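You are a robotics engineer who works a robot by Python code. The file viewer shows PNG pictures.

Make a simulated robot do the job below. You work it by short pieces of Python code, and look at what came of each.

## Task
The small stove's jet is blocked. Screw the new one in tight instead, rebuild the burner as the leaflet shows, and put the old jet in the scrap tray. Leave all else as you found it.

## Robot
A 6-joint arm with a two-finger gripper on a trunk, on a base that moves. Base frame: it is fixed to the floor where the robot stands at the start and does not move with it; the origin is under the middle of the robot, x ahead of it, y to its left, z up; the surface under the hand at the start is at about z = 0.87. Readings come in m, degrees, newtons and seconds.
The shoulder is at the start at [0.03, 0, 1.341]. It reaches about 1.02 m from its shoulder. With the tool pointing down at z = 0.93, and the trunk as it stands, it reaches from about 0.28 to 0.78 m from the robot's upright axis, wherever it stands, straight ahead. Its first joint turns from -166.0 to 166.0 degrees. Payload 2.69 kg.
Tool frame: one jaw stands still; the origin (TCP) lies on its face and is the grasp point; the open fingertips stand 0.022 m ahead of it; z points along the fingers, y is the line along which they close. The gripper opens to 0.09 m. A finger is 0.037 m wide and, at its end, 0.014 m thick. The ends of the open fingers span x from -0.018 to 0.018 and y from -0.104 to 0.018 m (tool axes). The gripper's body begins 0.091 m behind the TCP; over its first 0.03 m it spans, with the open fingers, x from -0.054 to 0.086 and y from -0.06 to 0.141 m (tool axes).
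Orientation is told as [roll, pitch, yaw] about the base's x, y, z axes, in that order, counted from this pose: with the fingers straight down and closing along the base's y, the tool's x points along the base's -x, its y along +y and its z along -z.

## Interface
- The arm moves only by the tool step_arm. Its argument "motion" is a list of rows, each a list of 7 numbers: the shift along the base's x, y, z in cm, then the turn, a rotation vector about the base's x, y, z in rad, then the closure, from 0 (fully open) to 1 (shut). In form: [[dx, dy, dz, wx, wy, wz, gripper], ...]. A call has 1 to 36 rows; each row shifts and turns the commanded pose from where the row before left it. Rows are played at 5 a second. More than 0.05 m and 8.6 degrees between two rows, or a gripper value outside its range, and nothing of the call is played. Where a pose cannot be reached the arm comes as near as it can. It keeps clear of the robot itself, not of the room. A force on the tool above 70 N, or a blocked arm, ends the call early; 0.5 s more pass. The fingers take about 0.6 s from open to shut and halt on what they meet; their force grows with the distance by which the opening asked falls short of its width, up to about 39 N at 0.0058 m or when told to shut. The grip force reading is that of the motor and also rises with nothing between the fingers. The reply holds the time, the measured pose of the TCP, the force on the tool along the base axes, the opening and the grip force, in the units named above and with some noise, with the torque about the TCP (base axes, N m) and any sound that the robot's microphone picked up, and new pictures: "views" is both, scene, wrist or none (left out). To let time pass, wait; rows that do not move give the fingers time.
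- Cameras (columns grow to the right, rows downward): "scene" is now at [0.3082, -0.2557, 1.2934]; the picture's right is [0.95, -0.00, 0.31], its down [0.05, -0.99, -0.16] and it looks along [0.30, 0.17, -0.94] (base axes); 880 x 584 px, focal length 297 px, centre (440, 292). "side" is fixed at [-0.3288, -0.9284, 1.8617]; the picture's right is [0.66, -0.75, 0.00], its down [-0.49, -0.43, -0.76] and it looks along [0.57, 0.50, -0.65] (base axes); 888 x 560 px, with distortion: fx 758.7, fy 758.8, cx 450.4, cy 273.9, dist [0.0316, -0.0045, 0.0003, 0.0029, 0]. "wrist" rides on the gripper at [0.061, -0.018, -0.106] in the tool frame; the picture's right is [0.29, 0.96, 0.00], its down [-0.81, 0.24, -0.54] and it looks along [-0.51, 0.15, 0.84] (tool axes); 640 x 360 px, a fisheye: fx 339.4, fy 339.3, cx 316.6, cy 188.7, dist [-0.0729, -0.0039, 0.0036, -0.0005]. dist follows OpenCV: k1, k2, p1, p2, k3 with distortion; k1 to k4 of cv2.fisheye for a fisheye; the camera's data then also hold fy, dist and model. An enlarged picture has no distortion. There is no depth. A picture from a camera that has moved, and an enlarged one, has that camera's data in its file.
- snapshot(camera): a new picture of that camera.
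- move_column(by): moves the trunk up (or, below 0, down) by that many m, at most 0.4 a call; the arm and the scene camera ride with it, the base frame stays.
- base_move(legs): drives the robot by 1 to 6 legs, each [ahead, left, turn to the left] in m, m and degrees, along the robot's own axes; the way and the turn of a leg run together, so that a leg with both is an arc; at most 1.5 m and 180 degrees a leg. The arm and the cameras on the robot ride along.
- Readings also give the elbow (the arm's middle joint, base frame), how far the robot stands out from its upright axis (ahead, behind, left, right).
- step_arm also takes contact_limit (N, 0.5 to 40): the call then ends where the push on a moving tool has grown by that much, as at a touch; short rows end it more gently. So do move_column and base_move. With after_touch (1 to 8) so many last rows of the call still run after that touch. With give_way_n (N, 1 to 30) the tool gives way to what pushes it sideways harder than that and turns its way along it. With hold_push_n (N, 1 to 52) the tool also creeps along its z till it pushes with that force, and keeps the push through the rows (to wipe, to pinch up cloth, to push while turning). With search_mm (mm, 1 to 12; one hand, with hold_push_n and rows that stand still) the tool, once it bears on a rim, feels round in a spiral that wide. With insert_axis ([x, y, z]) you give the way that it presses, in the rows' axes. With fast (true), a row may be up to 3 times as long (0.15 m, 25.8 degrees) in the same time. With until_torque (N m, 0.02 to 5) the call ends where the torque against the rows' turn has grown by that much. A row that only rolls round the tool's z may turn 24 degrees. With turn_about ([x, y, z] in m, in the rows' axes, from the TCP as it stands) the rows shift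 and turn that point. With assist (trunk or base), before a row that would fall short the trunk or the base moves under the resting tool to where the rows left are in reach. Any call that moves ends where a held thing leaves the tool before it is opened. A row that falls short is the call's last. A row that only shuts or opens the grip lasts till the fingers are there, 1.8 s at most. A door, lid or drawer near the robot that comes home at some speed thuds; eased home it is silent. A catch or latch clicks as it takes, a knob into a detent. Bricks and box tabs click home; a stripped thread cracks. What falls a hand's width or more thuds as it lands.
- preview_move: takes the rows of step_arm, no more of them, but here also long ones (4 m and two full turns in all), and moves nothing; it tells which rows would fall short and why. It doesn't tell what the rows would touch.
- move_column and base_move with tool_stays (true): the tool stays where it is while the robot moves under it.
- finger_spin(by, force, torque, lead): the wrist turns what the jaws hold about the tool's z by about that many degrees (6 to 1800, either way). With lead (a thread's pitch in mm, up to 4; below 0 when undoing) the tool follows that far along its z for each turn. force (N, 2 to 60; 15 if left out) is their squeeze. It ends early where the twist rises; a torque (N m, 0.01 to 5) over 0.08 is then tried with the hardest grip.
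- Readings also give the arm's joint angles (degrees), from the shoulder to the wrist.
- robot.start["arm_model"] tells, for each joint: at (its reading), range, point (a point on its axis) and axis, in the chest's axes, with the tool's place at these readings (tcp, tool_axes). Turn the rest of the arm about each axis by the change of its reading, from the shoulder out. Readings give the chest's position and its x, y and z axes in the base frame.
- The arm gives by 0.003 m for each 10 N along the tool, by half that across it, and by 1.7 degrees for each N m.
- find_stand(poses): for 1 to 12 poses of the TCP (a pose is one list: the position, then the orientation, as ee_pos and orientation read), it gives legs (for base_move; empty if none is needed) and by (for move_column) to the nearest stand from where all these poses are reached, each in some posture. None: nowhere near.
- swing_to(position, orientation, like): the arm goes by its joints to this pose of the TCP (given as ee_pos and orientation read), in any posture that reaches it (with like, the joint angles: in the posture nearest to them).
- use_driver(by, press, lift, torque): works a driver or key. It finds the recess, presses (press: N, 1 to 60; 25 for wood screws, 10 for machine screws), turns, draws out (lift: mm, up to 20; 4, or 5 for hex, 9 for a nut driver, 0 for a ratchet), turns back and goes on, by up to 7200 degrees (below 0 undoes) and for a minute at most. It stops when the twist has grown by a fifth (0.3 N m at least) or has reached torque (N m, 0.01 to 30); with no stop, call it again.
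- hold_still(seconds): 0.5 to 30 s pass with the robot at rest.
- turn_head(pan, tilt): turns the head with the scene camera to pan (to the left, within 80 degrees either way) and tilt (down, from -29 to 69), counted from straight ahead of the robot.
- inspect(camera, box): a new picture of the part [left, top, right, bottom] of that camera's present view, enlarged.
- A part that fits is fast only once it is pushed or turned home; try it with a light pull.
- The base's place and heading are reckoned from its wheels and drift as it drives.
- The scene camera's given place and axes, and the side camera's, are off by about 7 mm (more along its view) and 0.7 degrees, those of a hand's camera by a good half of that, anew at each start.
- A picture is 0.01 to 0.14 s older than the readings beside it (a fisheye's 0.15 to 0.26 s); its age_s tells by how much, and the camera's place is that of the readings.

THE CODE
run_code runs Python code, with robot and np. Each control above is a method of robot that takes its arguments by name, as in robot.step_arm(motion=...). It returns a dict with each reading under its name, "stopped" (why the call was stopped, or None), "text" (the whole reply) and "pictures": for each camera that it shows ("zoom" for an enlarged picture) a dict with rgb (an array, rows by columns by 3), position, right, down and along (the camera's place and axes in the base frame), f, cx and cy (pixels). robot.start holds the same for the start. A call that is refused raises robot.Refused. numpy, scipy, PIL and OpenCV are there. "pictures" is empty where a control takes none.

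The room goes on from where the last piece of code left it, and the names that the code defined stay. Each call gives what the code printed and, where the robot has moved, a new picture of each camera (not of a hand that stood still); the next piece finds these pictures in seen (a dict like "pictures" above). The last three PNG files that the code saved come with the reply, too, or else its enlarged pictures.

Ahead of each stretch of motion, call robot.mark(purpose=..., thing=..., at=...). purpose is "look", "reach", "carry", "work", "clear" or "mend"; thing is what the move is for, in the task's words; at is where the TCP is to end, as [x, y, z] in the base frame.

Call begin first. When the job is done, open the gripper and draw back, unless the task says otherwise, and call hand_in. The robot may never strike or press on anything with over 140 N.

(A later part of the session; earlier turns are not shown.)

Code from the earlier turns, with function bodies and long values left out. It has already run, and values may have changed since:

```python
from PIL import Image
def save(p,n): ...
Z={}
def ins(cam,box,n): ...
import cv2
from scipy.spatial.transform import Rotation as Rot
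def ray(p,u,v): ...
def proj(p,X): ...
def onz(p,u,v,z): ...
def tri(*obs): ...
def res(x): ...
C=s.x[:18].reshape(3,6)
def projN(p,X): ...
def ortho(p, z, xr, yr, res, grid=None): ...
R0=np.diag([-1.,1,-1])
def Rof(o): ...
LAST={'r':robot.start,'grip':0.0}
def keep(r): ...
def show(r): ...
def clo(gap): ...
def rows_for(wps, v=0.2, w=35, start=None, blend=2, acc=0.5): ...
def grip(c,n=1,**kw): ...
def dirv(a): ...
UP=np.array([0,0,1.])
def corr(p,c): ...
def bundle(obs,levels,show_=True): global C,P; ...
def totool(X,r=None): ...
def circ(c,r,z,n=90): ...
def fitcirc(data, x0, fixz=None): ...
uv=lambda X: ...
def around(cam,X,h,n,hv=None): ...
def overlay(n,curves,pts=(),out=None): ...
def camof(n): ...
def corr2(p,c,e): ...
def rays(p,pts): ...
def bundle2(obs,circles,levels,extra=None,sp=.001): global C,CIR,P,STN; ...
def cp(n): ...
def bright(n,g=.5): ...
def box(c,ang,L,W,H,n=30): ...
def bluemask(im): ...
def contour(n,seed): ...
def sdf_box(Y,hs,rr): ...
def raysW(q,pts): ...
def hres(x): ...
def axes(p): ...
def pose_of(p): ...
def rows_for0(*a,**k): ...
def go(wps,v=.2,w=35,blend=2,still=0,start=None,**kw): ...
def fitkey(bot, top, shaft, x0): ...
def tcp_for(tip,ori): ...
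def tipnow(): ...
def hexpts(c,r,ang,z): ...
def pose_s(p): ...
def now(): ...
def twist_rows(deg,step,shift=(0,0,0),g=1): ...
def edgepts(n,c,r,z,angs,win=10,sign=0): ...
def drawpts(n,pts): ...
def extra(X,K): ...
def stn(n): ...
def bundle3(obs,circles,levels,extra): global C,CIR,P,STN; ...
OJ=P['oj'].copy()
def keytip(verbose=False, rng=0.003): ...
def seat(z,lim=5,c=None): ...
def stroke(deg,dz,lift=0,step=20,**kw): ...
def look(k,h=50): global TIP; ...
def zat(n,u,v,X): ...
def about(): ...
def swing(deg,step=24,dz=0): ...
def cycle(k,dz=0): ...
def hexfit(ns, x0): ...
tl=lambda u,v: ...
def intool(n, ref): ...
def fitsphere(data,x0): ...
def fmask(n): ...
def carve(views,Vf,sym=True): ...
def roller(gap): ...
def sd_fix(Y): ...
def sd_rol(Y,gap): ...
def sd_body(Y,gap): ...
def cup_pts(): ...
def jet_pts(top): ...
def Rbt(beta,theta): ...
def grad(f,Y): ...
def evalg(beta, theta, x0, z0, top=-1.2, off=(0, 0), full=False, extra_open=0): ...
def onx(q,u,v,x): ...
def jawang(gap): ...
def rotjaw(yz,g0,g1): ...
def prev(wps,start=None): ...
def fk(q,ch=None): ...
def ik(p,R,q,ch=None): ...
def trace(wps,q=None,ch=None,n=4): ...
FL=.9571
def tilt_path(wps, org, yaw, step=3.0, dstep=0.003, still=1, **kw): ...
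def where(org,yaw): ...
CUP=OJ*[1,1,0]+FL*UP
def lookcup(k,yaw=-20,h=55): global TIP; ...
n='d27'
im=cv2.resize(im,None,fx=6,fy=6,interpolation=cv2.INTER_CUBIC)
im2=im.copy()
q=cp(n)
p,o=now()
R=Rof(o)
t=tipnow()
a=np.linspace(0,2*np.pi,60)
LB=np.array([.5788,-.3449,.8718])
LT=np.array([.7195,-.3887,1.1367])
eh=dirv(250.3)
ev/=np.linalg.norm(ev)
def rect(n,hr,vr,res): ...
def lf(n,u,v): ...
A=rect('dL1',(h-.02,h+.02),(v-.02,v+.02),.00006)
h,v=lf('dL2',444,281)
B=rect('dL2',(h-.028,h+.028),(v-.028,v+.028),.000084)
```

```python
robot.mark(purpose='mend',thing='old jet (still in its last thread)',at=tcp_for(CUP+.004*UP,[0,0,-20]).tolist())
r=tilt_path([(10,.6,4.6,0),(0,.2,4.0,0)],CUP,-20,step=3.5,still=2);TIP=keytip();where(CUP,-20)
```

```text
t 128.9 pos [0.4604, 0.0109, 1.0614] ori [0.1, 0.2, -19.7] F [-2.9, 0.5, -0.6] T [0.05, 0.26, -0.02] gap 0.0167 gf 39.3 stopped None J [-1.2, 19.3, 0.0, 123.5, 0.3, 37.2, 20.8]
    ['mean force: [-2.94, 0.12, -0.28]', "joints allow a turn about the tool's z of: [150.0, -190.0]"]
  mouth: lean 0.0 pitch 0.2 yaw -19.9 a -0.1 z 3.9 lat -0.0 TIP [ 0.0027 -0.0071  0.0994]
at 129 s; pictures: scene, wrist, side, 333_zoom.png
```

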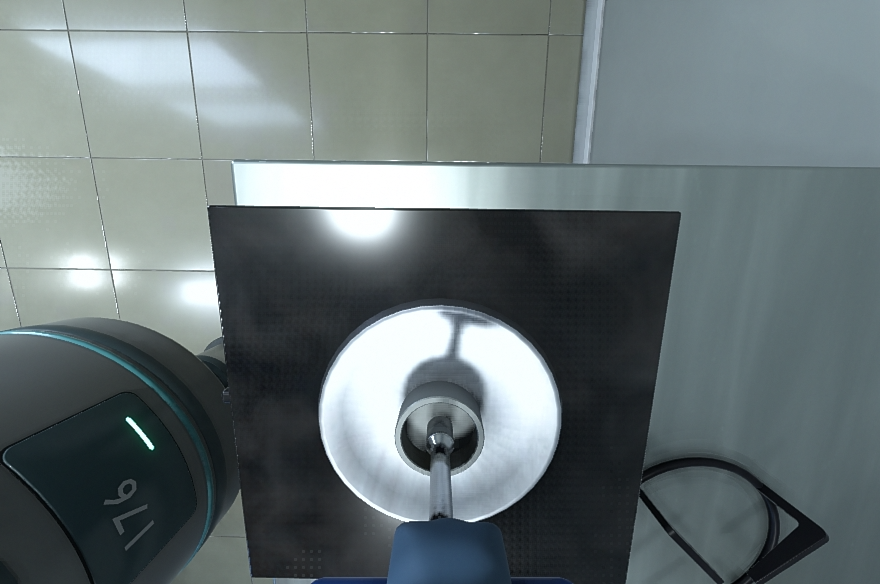

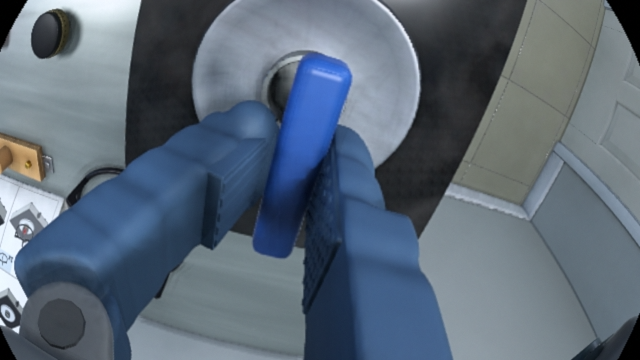

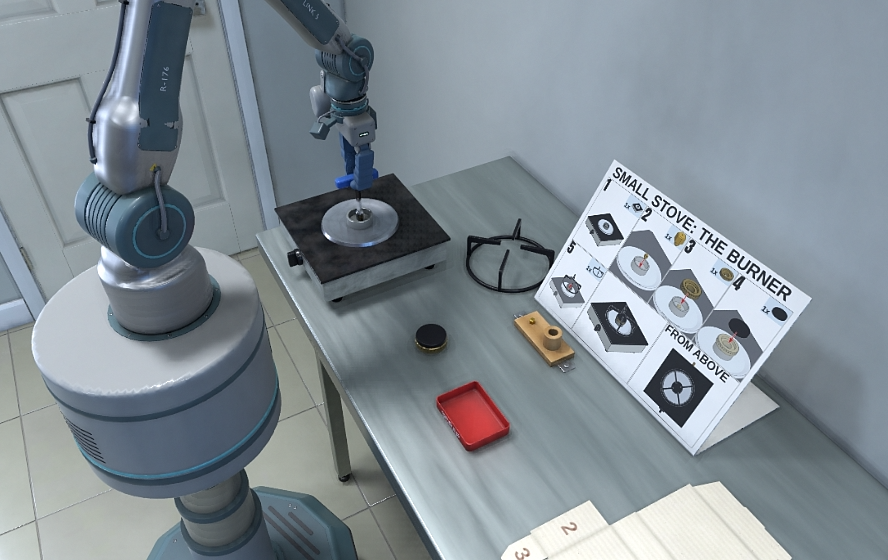

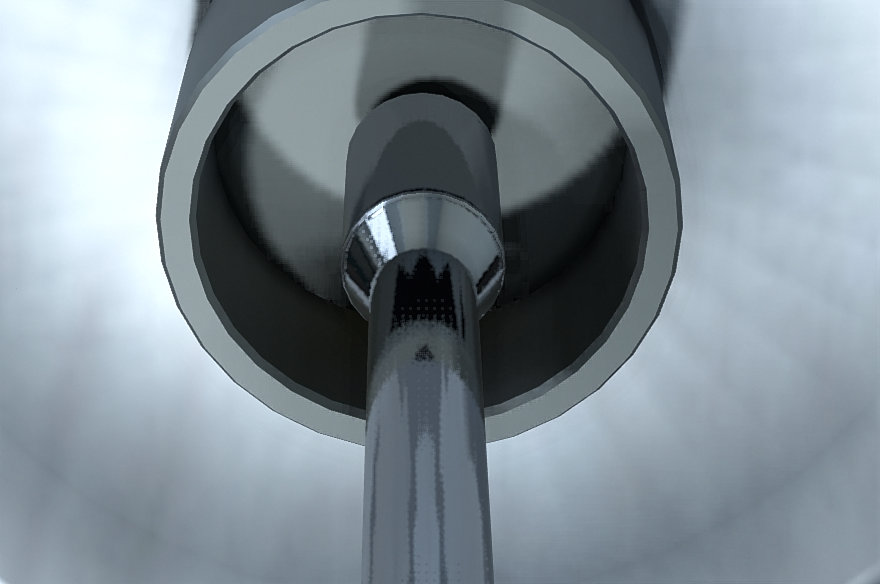

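```python
robot.mark(purpose='work',thing='old jet',at=tcp_for(CUP+.02*UP,[0,0,165]).tolist())
rows=[[-.14,0,-.05,0,0,np.radians(5),1]]+[[0,0,.004,0,0,np.radians(15),1]]*12+[[0]*6+[1]]*2
r=keep(robot.step_arm(motion=rows,turn_about=about(),fast=True));show(r);TIP=keytip();print(TIP,tipnow()-CUP)
r=keep(robot.step_arm(motion=[[0,0,.15,0,0,0,1]]*2+[[0,0,.3,0,0,0,1]]*5+[[0]*6+[1]]));show(r);look(29)
```

```text
t 132.1 pos [0.4493, -0.0029, 1.0597] ori [0.5, -0.5, 164.5] F [-0.5, 0.3, -3.9] T [0.19, 0.1, -1.91] gap 0.0413 gf 38.6 stopped None J [0.3, 18.3, 0.0, 125.5, -0.7, 36.7, -164.3]
    ['mean force: [1.56, -0.3, -4.98]', "joints allow a turn about the tool's z of: [330.0, 0.0]"]
[ 0.0055 -0.0058  0.0994] [ 0.001  -0.0027  0.0026]
t 133.7 pos [0.4496, -0.0028, 1.079] ori [0.4, -0.3, 165.1] F [-0.3, -0.1, -1.0] T [-0.04, 0.01, -0.01] gap 0.017 gf 38.5 stopped None J [0.2, 16.1, 0.0, 124.9, -0.5, 39.2, -164.8]
    ["joints allow a turn about the tool's z of: [330.0, 0.0]"]
TIP [ 0.0058 -0.007   0.0994] tip-jet [ 0.0019 -0.0007  0.0137] [  0.3553  -0.1696 164.926 ]
at 134 s; pictures: scene, wrist, side, s29.png, d29.png
```

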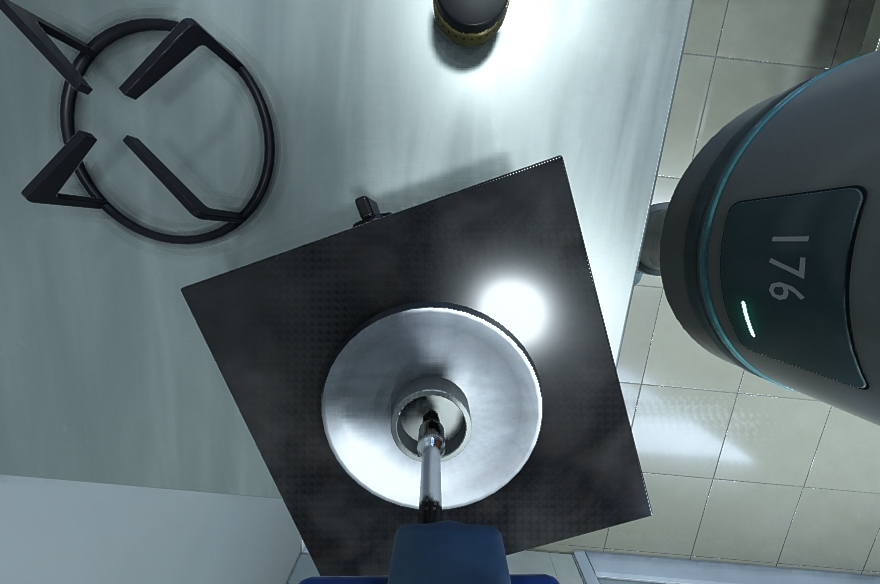

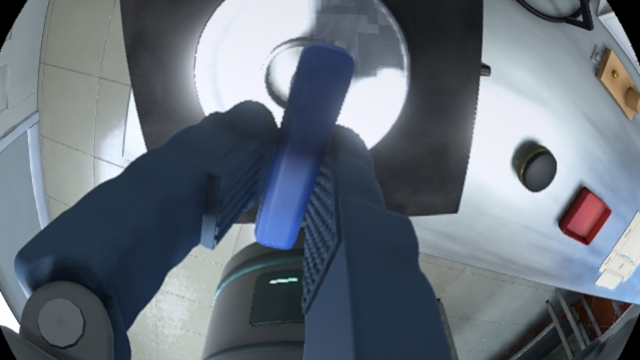

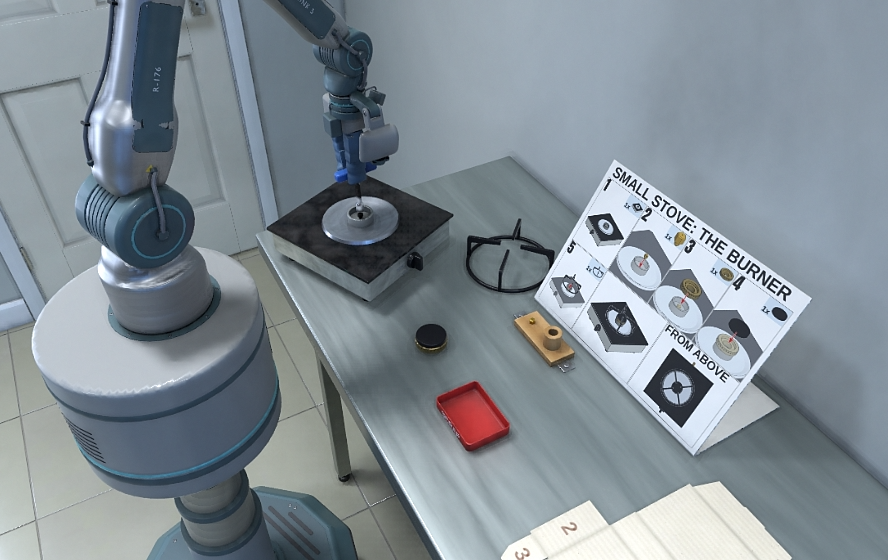

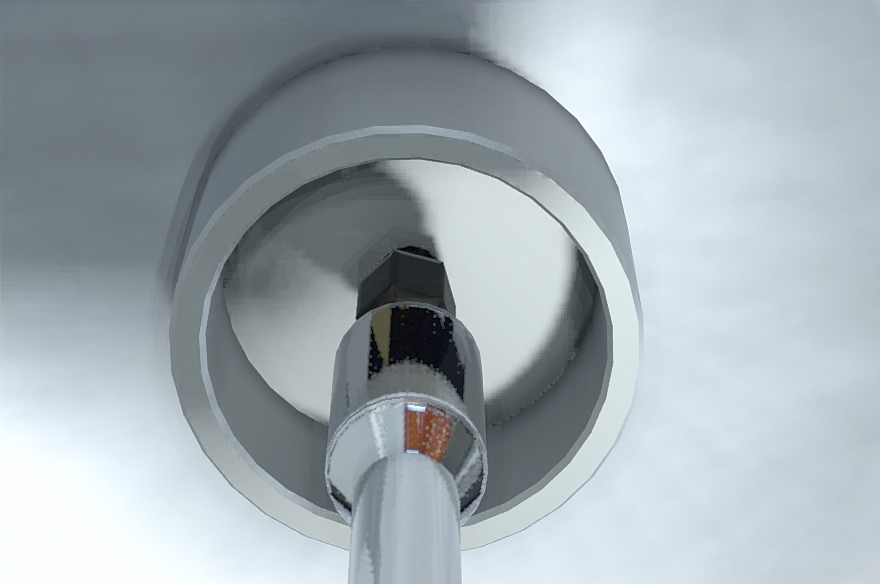

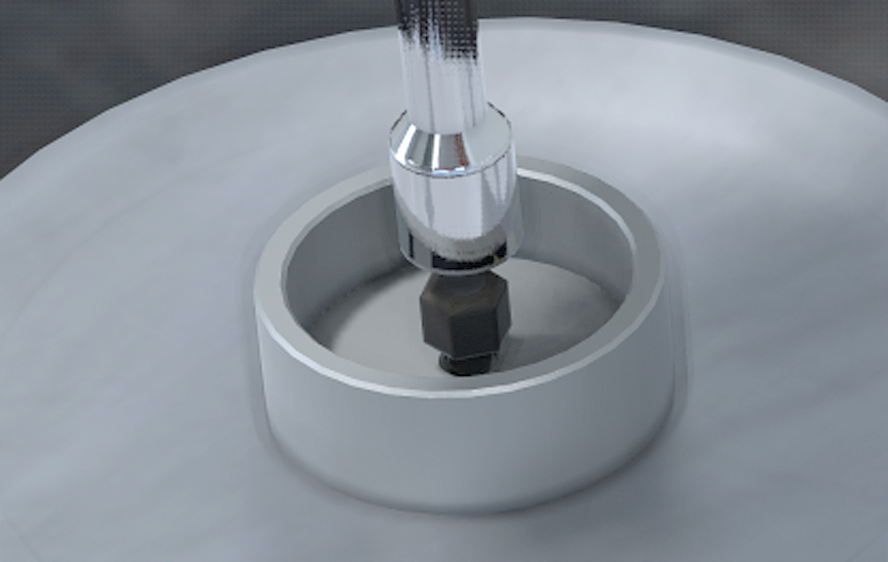

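```python
Z['s29f']=seen['scene'];q=cp('s29f')
cs=np.array([onz(q,u,v,.9492) for u,v in[(563,156),(181,290),(652,515)]]);print(cs)
ctr=(cs[1]+cs[2])/2;print('centre',ctr,'front edge dir',np.degrees(np.arctan2(*(cs[1]-cs[0])[[1,0]])),np.degrees(np.arctan2(*(cs[2]-cs[0])[[1,0]])))
man29=[(415,159),(320,180),(245,235),(207,305),(201,350),(215,415),(505,180),(572,240),(606,310),(612,355),(595,420)]
c,e=fitcirc([('s29',man29)],[.457,.004,.022,.97],fixz=.9708);print(c,e)
around('scene',np.array([c[0],c[1],.963]),20,'s29b');bright('s29b',.4)
around('side',np.array([c[0],c[1],.964]),8,'d29b');bright('d29b',.4)
TIP=keytip(True,rng=.004);print(TIP)
```

```text
[[ 0.3403 -0.1355  0.9492]
 [ 0.5995 -0.1157  0.9492]
 [ 0.321   0.1329  0.9492]]
centre [0.4603 0.0086 0.9492] front edge dir 4.38382911456339 94.12998453965315
[0.4602 0.0078 0.0223 0.97  ] [ 0.2  -0.26 -0.25 -0.02  0.1   0.15  0.4  -0.16 -0.14  0.06 -0.07]
[ 0.0081 -0.0086  0.0994]
at 134 s; pictures: s29b.png, d29b.png, k.png
```

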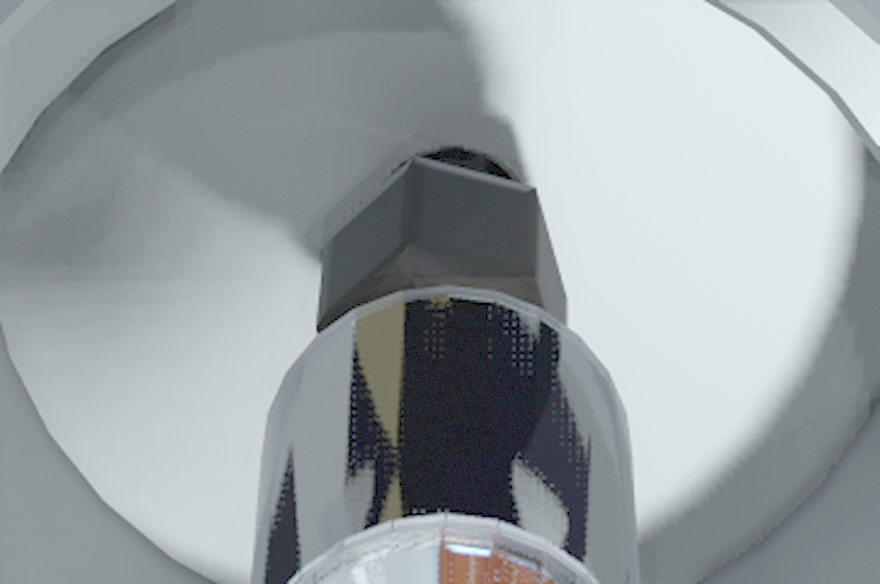

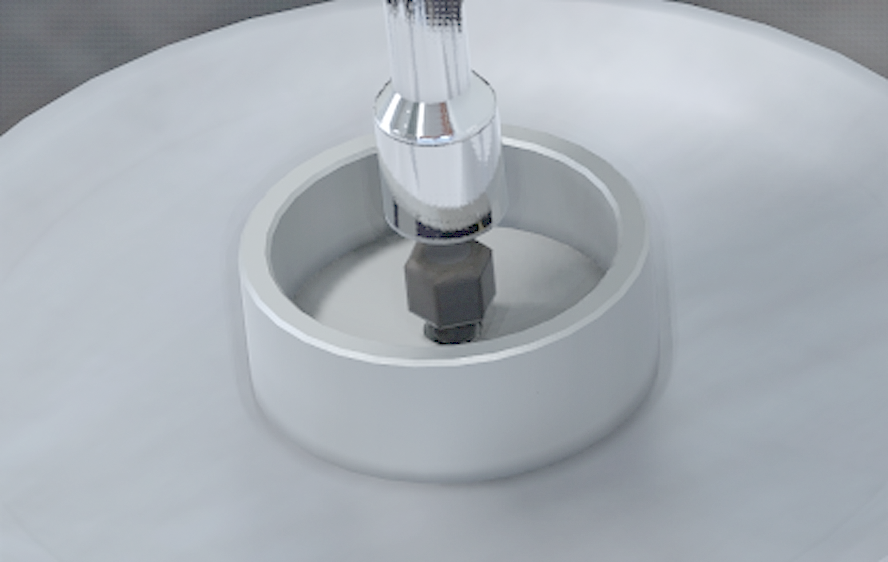

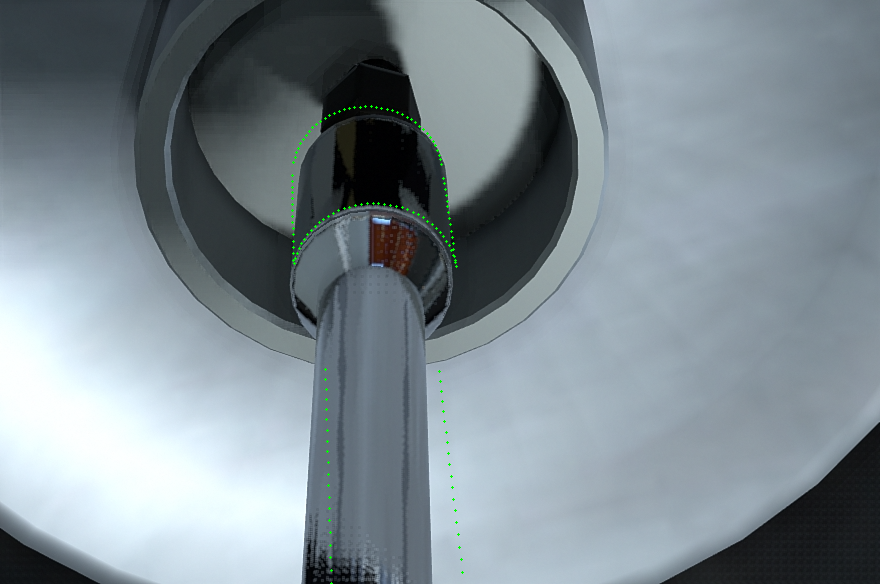

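```python
CC2=np.array([c[0],c[1],0])
im=(255*(Z['d29b']['rgb']/255.)**.35).astype(np.uint8)[230:360,385:515];im=cv2.resize(im,None,fx=6,fy=6,interpolation=cv2.INTER_CUBIC)
im2=im.copy();q=cp('d29b')
for col,cv in(((255,0,0),circ(CC2,.0035,FL,40)),((0,0,255),np.array(hexpts(CC2,.00575,26.5,FL+.0042)+hexpts(CC2,.00575,26.5,FL+.0111)))):
    for u,v in projN(q,cv):cv2.circle(im2,(int((u-385)*6+2.5),int((v-230)*6+2.5)),4,col,-1)
Image.fromarray(np.hstack([im,im2])).save('a.png')
Z['s29o']=dict(Z['s29b']);Z['s29o']['rgb']=(255*(Z['s29b']['rgb']/255.)**.4).astype(np.uint8)
overlay('s29o',[circ(CC2,.0035,FL,40),circ(CC2,.0224,.9708,120)],hexpts(CC2,.00575,26.5,FL+.0042)+hexpts(CC2,.00575,26.5,FL+.0111))
ins('side',[255,165,465,315],'b')
```

```text
at 134 s; pictures: a.png, s29o.png, b.png
```

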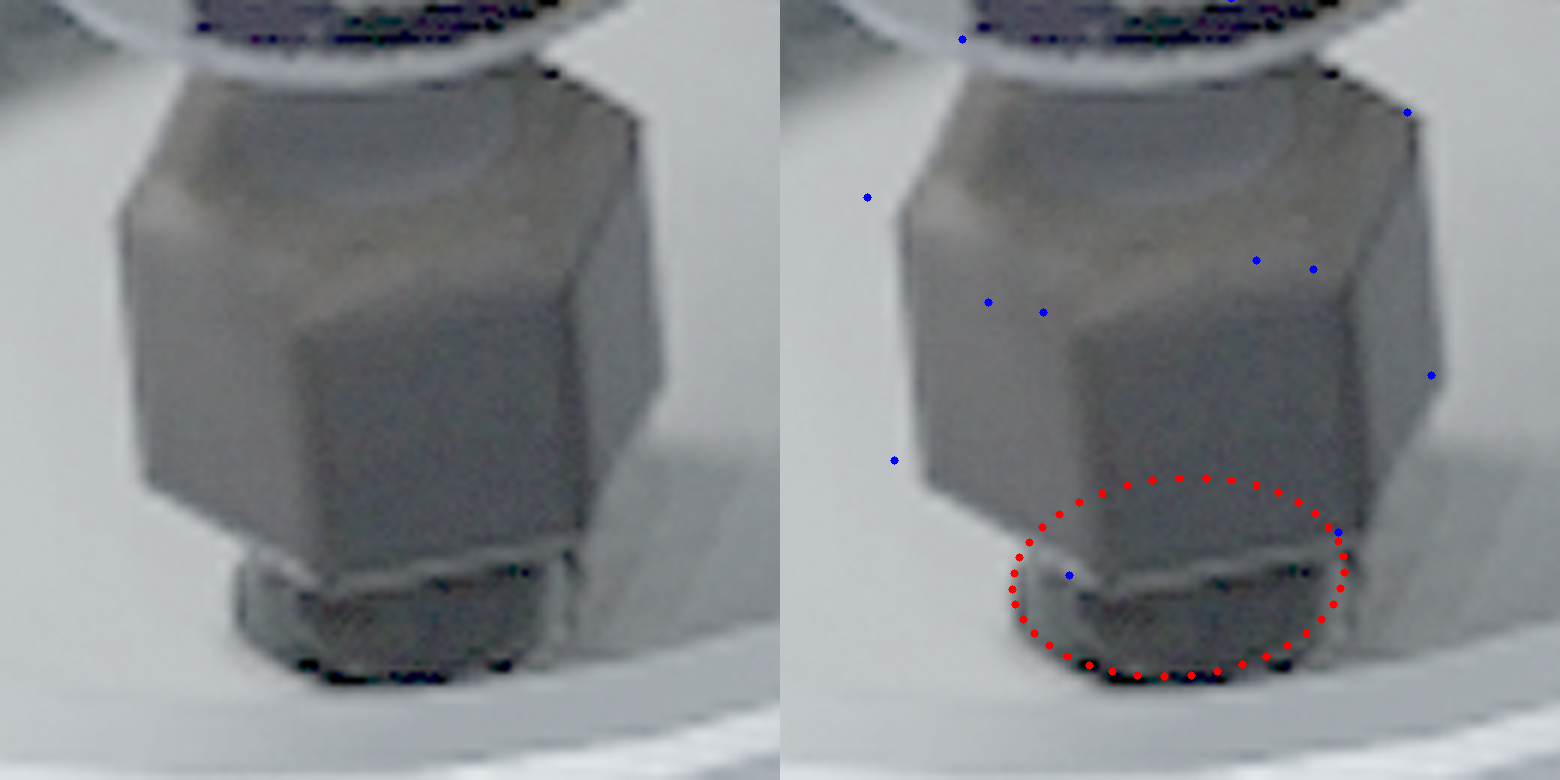

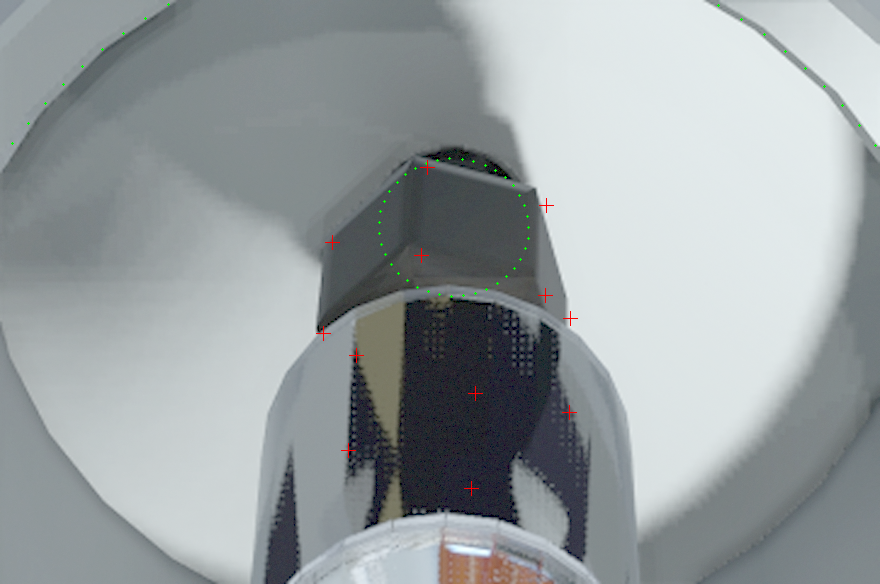

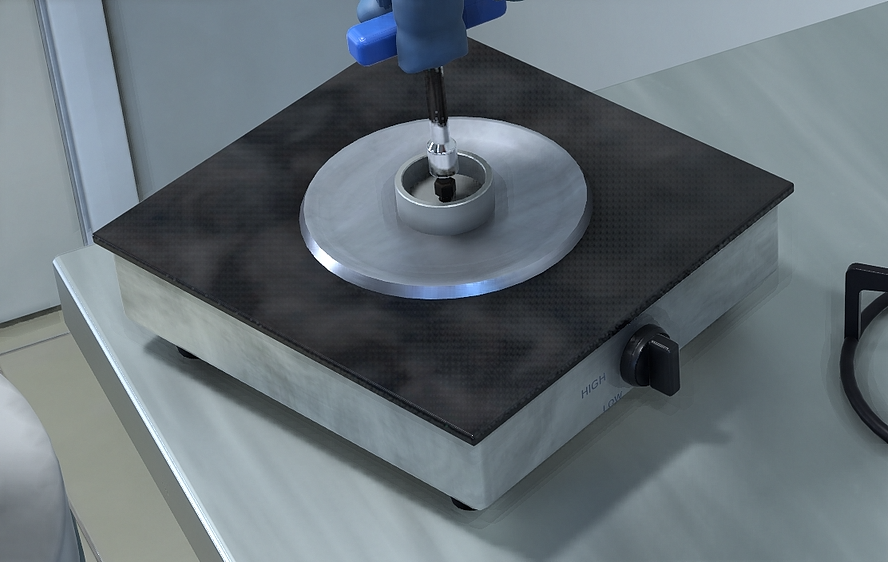

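```python
p,o=now();R=Rof(o)
around('side',p+R@[.007,-.008,.062],26,'d29k');ins('scene',[390,400,476,540],'s29k')
a=Z['w15f']['rgb'][30:290,220:380];b=seen['wrist']['rgb'][30:290,220:380]
Image.fromarray(np.hstack([a,b])).resize((960,780),Image.LANCZOS).save('a.png')
```

```text
at 134 s; pictures: d29k.png, s29k.png, a.png
```

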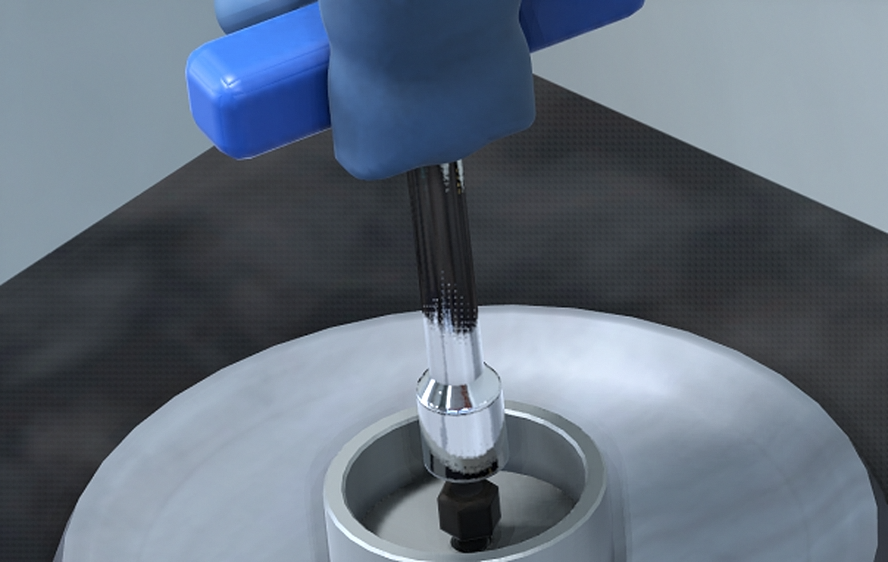

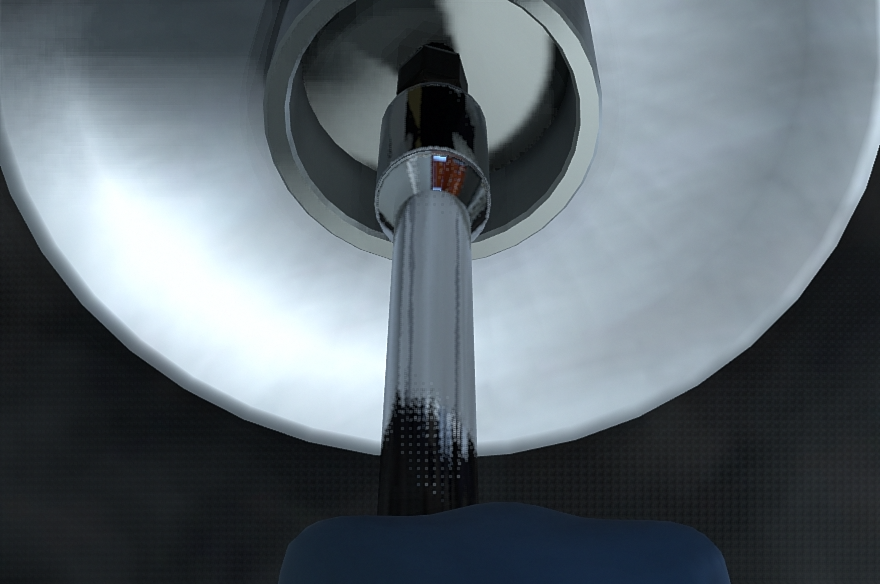

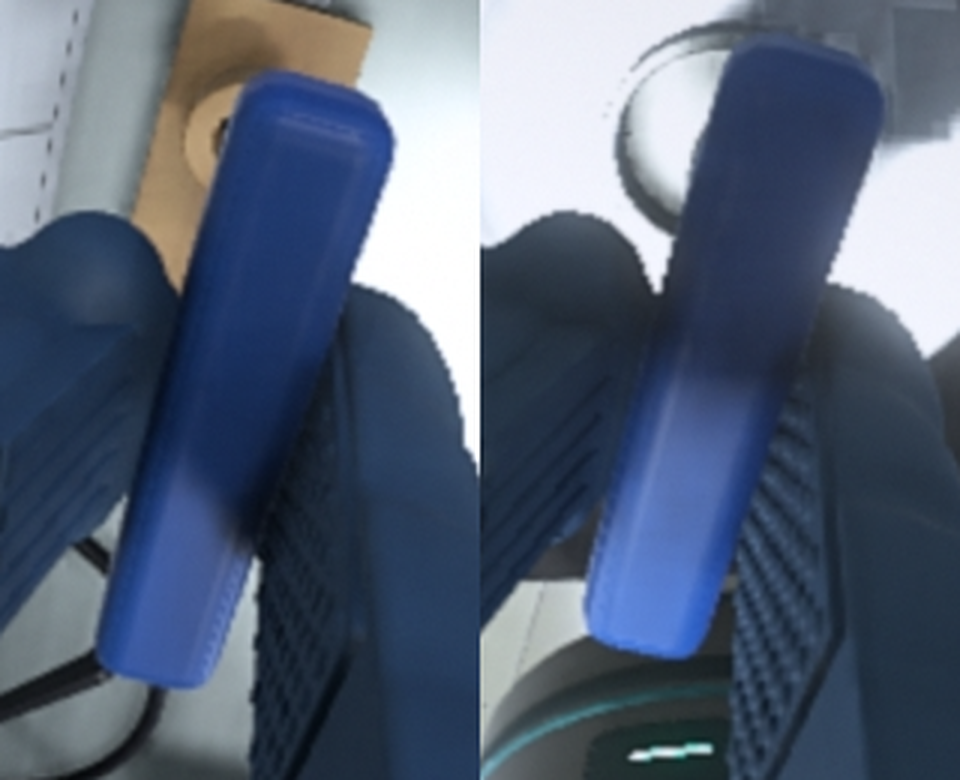

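```python
x,e=fitkey([('s29k',[(436,83),(408,89),(388,106),(463,90),(482,108)]),('d29b',[(446,244),(415,239),(392,223),(478,237),(502,218)])],
 [('s29k',[(433,147),(400,156),(378,183),(468,157),(488,185),(375,205),(491,207)]),('d29b',[(437,146),(402,139),(472,138),(374,108),(497,104)])],
 [('s29k',[(392,260),(380,490),(471,260),(478,490)],7),('d29k',[(407,180),(424,320),(465,170),(480,320)],7),('d29b',[(386,10),(462,10)],7),('d29b',[(381,180),(504,180)],5)],[*tipnow(),0,0,.0078,.0155,.005])
p,o=now();a=np.array([x[3],x[4],1.]);print(x,e);tp=Rof(o).T@(x[:3]-p);AX=Rof(o).T@(-a/np.linalg.norm(a));print('tip',tp,'axis',AX,np.degrees(AX[:2]),'handle',tp-AX*.0944,'off',x[:3]-CC2)
```

```text
[ 0.4592  0.0055  0.9777 -0.0299 -0.022   0.0077  0.0155  0.0049] [-0.23 -0.16  0.   -0.04  0.21  0.16 -0.13 -0.29  0.2   0.03 -0.    0.08  0.05  0.09  0.01  0.06  0.22  0.07 -0.43  0.26 -0.   -0.04  0.08 -0.02 -0.04 -0.1
  0.32  0.05  0.18  0.06 -0.13 -0.38  0.04 -0.16]
tip [ 0.0076 -0.0103  0.1005] axis [ 0.0261 -0.0352  0.999 ] [ 1.4975 -2.0155] handle [ 0.0051 -0.007   0.0062] off [-0.0009 -0.0024  0.9777]
at 134 s; pictures: none, as the robot has not moved
```

```python
TIP=tp.copy();HND=tp-AX*.0944
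def keytip(verbose=False,rng=.002):
    global AX
    q=robot.inspect(camera='scene',box=[398,400,468,500])['pictures']['zoom'];Z['sk']=q;p,o=pose_s(q);R=Rof(o);q=corr(q,C[0])
    g=cv2.GaussianBlur(np.sqrt(q['rgb'].astype(np.float32)).mean(2),(0,0),1.2)
    gx=cv2.Sobel(g,cv2.CV_32F,1,0)/8;gy=cv2.Sobel(g,cv2.CV_32F,0,1)/8
    def curves(tx,ty):
        tip=np.array([tx,ty,TIP[2]]);ax=tip-HND;ax/=np.linalg.norm(ax);cs=[]
        e1=np.cross([0,1.,0],ax);e1/=np.linalg.norm(e1);e2=np.cross(ax,e1)
        a=np.radians(np.linspace(10,170,40));ring=np.cos(a)[:,None]*e1+np.sin(a)[:,None]*e2
        cs.append(tip+.0078*ring);cs.append(tip-.0156*ax+.0078*ring)
        for s in(-1,1):
            cs.append(tip+[s*.0078,.0005,0]-np.linspace(.001,.014,15)[:,None]*ax);cs.append(tip+[s*.005,.0003,0]-np.linspace(.028,.045,12)[:,None]*ax)
        return [projN(q,p+c@R.T) for c in cs]
    def score(tx,ty):
        s=0
        for c in curves(tx,ty):
            T=np.gradient(c,axis=0);N=np.stack([T[:,1],-T[:,0]],1);N/=np.linalg.norm(N,axis=1)[:,None];c=c.astype(np.float32)
            v=np.abs(cv2.remap(gx,c[:,0:1],c[:,1:2],1).ravel()*N[:,0]+cv2.remap(gy,c[:,0:1],c[:,1:2],1).ravel()*N[:,1]);s+=np.minimum(v,.3).sum()
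        return s
    best=max(((score(a,b),a,b) for a in TIP[0]+np.arange(-rng,rng,.0002) for b in TIP[1]+np.arange(-rng,rng+.001,.0002)))
    best=max(((score(a,b),a,b) for a in best[1]+np.arange(-.0002,.00021,.00005) for b in best[2]+np.arange(-.0002,.00021,.00005)))
    if verbose:
        im=q['rgb'].copy()
        for c in curves(*best[1:]):
            for u,v in c:cv2.circle(im,(int(round(u)),int(round(v))),1,(0,255,0),-1)
        Image.fromarray(im).save('k.png')
    t=np.array([best[1],best[2],TIP[2]]);AX=(t-HND)/np.linalg.norm(t-HND);return t
TIP=keytip(True);print(TIP,AX)
def Rcomp():
    v=R0@AX;w=np.cross(v,[0,0,-1.]);return Rot.from_rotvec(w/max(np.linalg.norm(w),1e-9)*np.arcsin(np.linalg.norm(w)))
def keyori(lean,yaw): return Rot.from_euler('xyz',[lean,0,yaw],degrees=True)*Rcomp()
def kmove(wps,step=8.,dstep=.01,still=0,**kw):
    # wps: (mouth position, lean, yaw) of the key itself; yaw is followed the long way if need be
    p,o=now();t=p+Rof(o)@TIP;R=Rot.from_euler('xyz',o,degrees=True);piv=(Rof(o)@(TIP+[.0003,-.0008,0])).tolist();rows=[]
    for t2,lean,yaw in wps:
        R2=keyori(lean,yaw);w=(R2*R.inv()).as_rotvec();t2=np.array(t2,float)
        n=int(max(1,np.ceil(np.degrees(np.linalg.norm(w))/step),np.ceil(np.linalg.norm(t2-t)/dstep)))
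        rows+=[[*((t2-t)*100/n),*(w/n),1]]*n;t,R=t2,R2
    rows+=[[0]*6+[1]]*still
    r=keep(robot.step_arm(motion=rows,turn_about=piv,**kw));show(r);return r
def kstate(org):
    p,o=now();t=p+Rof(o)@TIP;e=(Rot.from_euler('xyz',o,degrees=True)*Rcomp().inv()).as_euler('xyz',degrees=True);print('  mouth',np.round((t-org)*1000,1),'key lean/pitch/yaw',np.round(e,1),'TIP',TIP);return t,e
CC2=np.array([.4603,.0076,0]);CUP=CC2+FL*UP
robot.mark(purpose='mend',thing='old jet (locked in its thread)',at=tcp_for(CUP+.016*UP,[0,0,0]).tolist())
r=kmove([(CUP+.019*UP,0,85),(CUP+.017*UP,0,0)],step=20,fast=True,still=1);TIP=keytip(True);kstate(CUP)
around('scene',CUP+.008*UP,50,'s30');bright('s30',.6)
y=now()[1][2];ep=edgepts('s30',CC2,.0225,.9708,np.arange(-80,81,8)+y+90,win=9,sign=1);print(fitcirc([('s30',ep)],[.46,.008,.022,.97],fixz=.9708))
```

```text
[ 0.0076 -0.0103  0.1005] [ 0.0261 -0.0352  0.999 ]
t 136.2 pos [0.4654, 0.0126, 1.0769] ori [2.1, -1.5, 0.5] F [-0.3, 0.3, -0.5] T [0.02, -0.02, 0.0] gap 0.017 gf 39.2 stopped None J [-0.6, 17.3, 0.0, 123.6, 3.6, 37.5, -2.6]
    ["joints allow a turn about the tool's z of: [170.0, -170.0]"]
  mouth [-0.6 -0.3 17.8] key lean/pitch/yaw [ 0.9 -0.2  0.4] TIP [ 0.0074 -0.009   0.1005]
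(array([0.4601, 0.0076, 0.0225, 0.97  ]), array([-0.04, -0.  ,  0.06, -0.01, -0.03,  0.05, -0.  , -0.03, -0.  , -0.01, -0.04,  0.01,  0.07, -0.02, -0.04, -0.01,  0.05, -0.02, -0.04,  0.03,  0.  ]))
at 136 s; pictures: scene, wrist, side, k.png, s30.png
```

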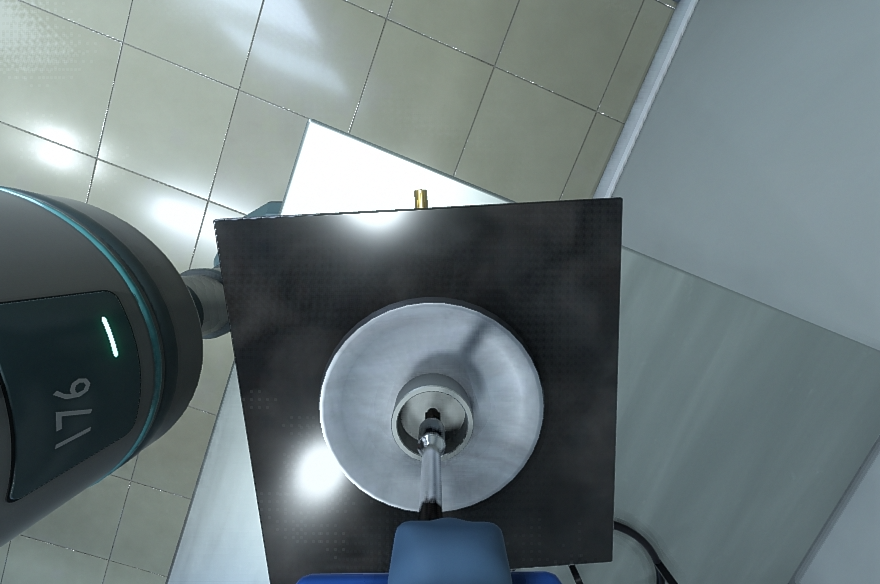

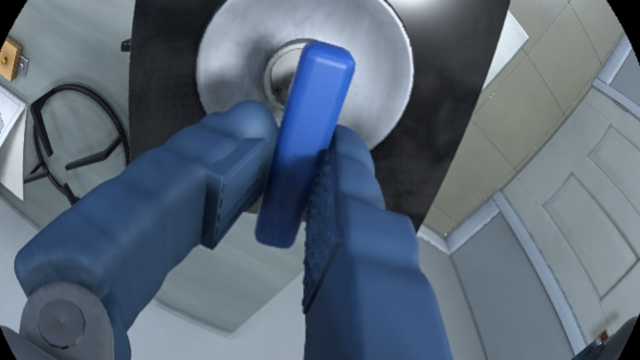

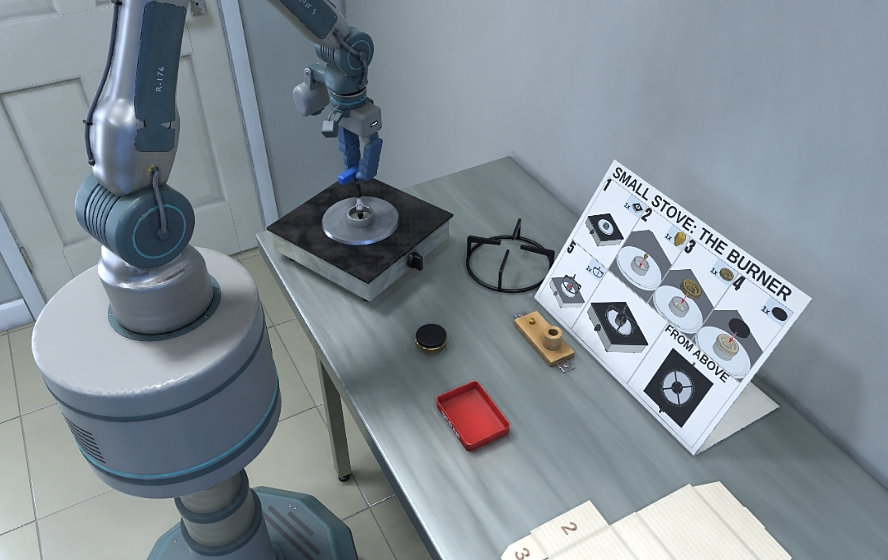

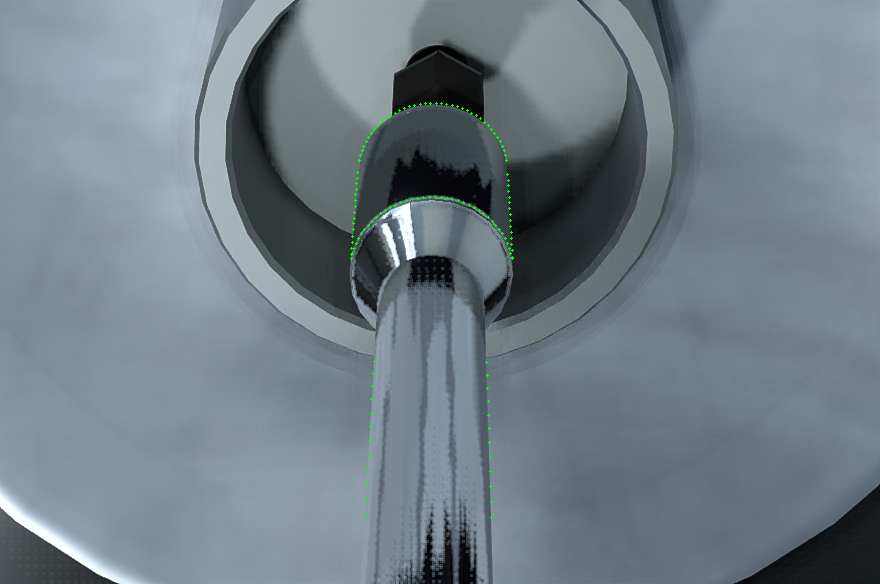

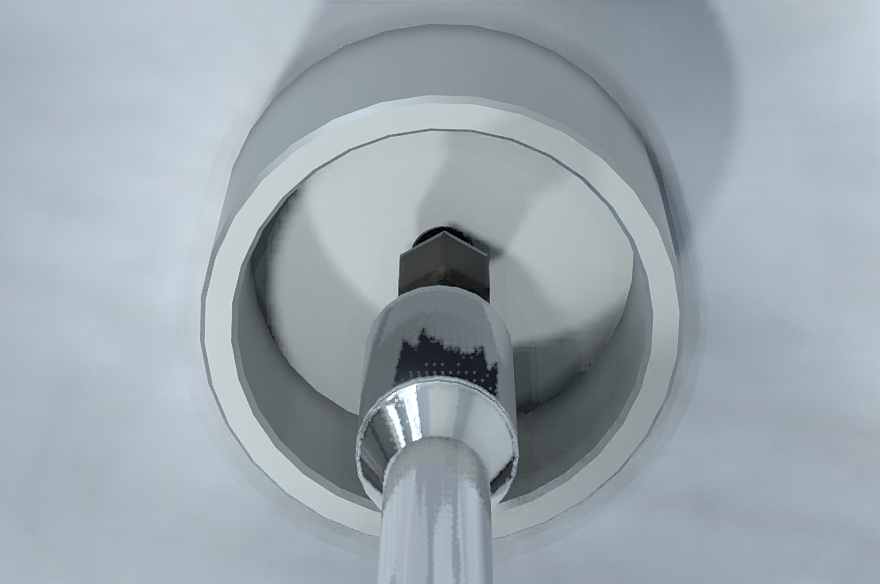

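```python
CC2=np.array([.4602,.0076,0]);CUP=CC2+FL*UP
def about():
    p,o=now();return (Rof(o)@(TIP+[.0003,-.0010,0])).tolist()
r=kmove([(CUP+.015*UP+[.0002,0,0],0,0),(CUP+.0035*UP+[.0002,0,0],0,0)],dstep=.004,contact_limit=7);kstate(CUP)
if r['stopped'] is None:
    r=keep(robot.step_arm(motion=twist_rows(40,2.5),turn_about=about(),until_torque=.25));show(r);kstate(CUP)
```

```text
t 137.3 pos [0.4663, 0.017, 1.0605] ori [1.2, -1.4, -0.1] F [-0.2, -0.3, -0.2] T [0.0, -0.01, -0.01] gap 0.017 gf 39.4 stopped None J [-1.5, 19.1, 0.0, 123.8, 2.0, 35.4, 0.0]
    ["joints allow a turn about the tool's z of: [170.0, -170.0]"]
  mouth [0.6 0.5 2.6] key lean/pitch/yaw [-0.1 -0.  -0.1] TIP [ 0.0074 -0.009   0.1005]
t 140.8 pos [0.4613, 0.0177, 1.0617] ori [1.6, -1.0, 39.5] F [-0.1, -0.5, -0.9] T [0.02, 0.07, 0.0] gap 0.017 gf 38.8 stopped None J [-1.3, 19.2, 0.0, 123.7, 3.0, 37.2, -40.6]
    ["joints allow a turn about the tool's z of: [210.0, -130.0]"]
  mouth [0.3 0.  2.9] key lean/pitch/yaw [ 0.2  0.4 39.5] TIP [ 0.0074 -0.009   0.1005]
at 141 s; pictures: scene, wrist, side
```

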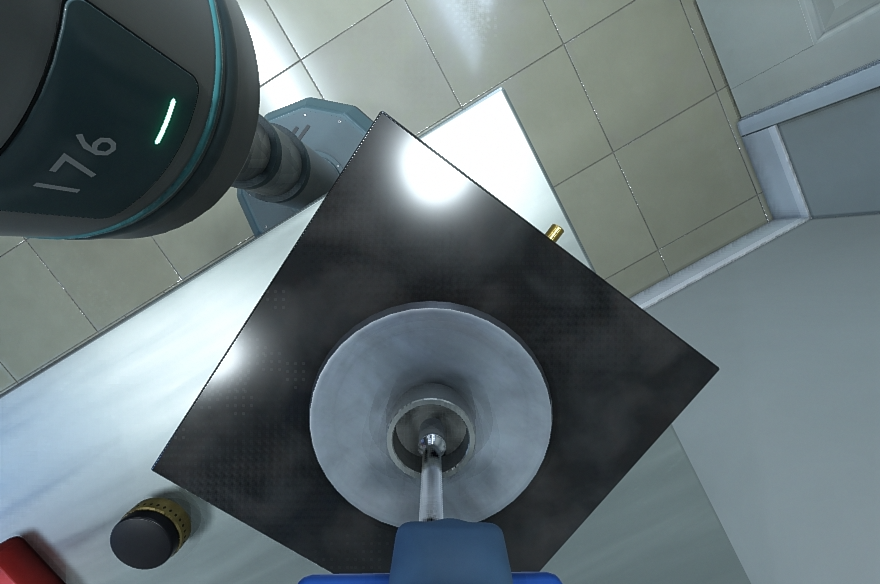

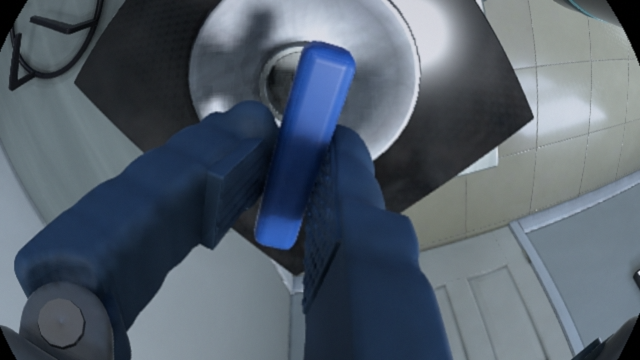

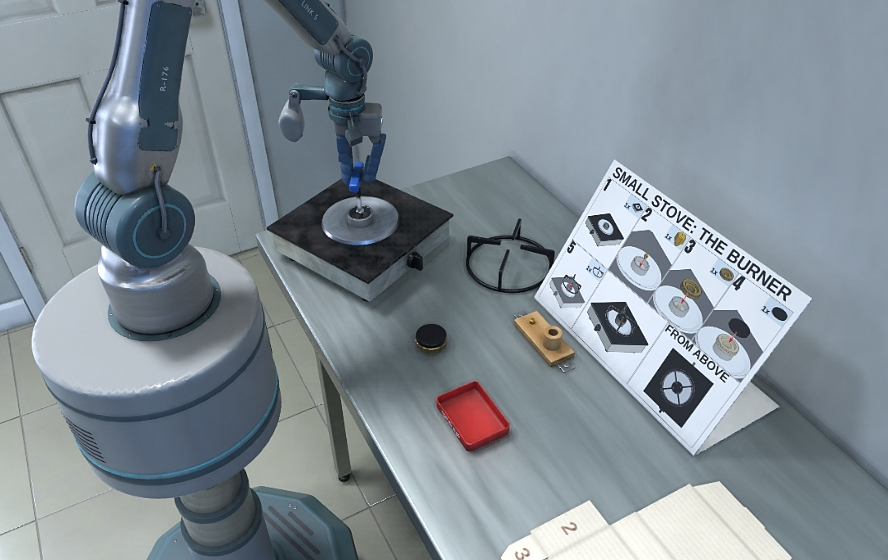

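```python
robot.mark(purpose='work',thing='old jet',at=tcp_for(CUP+.02*UP,[0,0,160]).tolist())
r=keep(robot.step_arm(motion=twist_rows(120,8),turn_about=about(),until_torque=.25));show(r);kstate(CUP)
def look(k,h=50):
    global TIP
    TIP=keytip();kstate(CUP)
    around('scene',CUP+.007*UP,22,'s%d'%k);bright('s%d'%k,.5)
    around('side',CUP+.008*UP,8,'d%d'%k);bright('d%d'%k,.5)
if r['stopped'] is None:
    r=keep(robot.step_arm(motion=[[0,0,.15,0,0,0,1]]*2+[[0,0,.3,0,0,0,1]]*5+[[0]*6+[1]]));show(r);look(31)
```

```text
t 144.2 pos [0.4503, 0.0024, 1.06] ori [1.6, -1.3, 159.5] F [-0.6, -1.2, -0.8] T [-0.09, -0.06, 0.0] gap 0.017 gf 39.0 stopped None J [-0.9, 19.0, 0.0, 124.2, -1.6, 38.5, -157.4]
    ["joints allow a turn about the tool's z of: [330.0, -10.0]"]
  mouth [-1.   0.   2.2] key lean/pitch/yaw [  0.3   0.1 159.5] TIP [ 0.0074 -0.009   0.1005]
t 145.8 pos [0.4506, 0.003, 1.0805] ori [1.1, -1.3, 159.5] F [0.3, -0.3, 0.1] T [0.02, 0.02, 0.02] gap 0.017 gf 38.7 stopped None J [-0.7, 16.8, 0.0, 123.7, -0.8, 41.0, -158.2]
    ["joints allow a turn about the tool's z of: [330.0, -10.0]"]
  mouth [-1.3 -0.1 20.4] key lean/pitch/yaw [  0.2   0.6 159.4] TIP [ 0.0083 -0.0083  0.1005]
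at 146 s; pictures: scene, wrist, side, s31.png, d31.png
```

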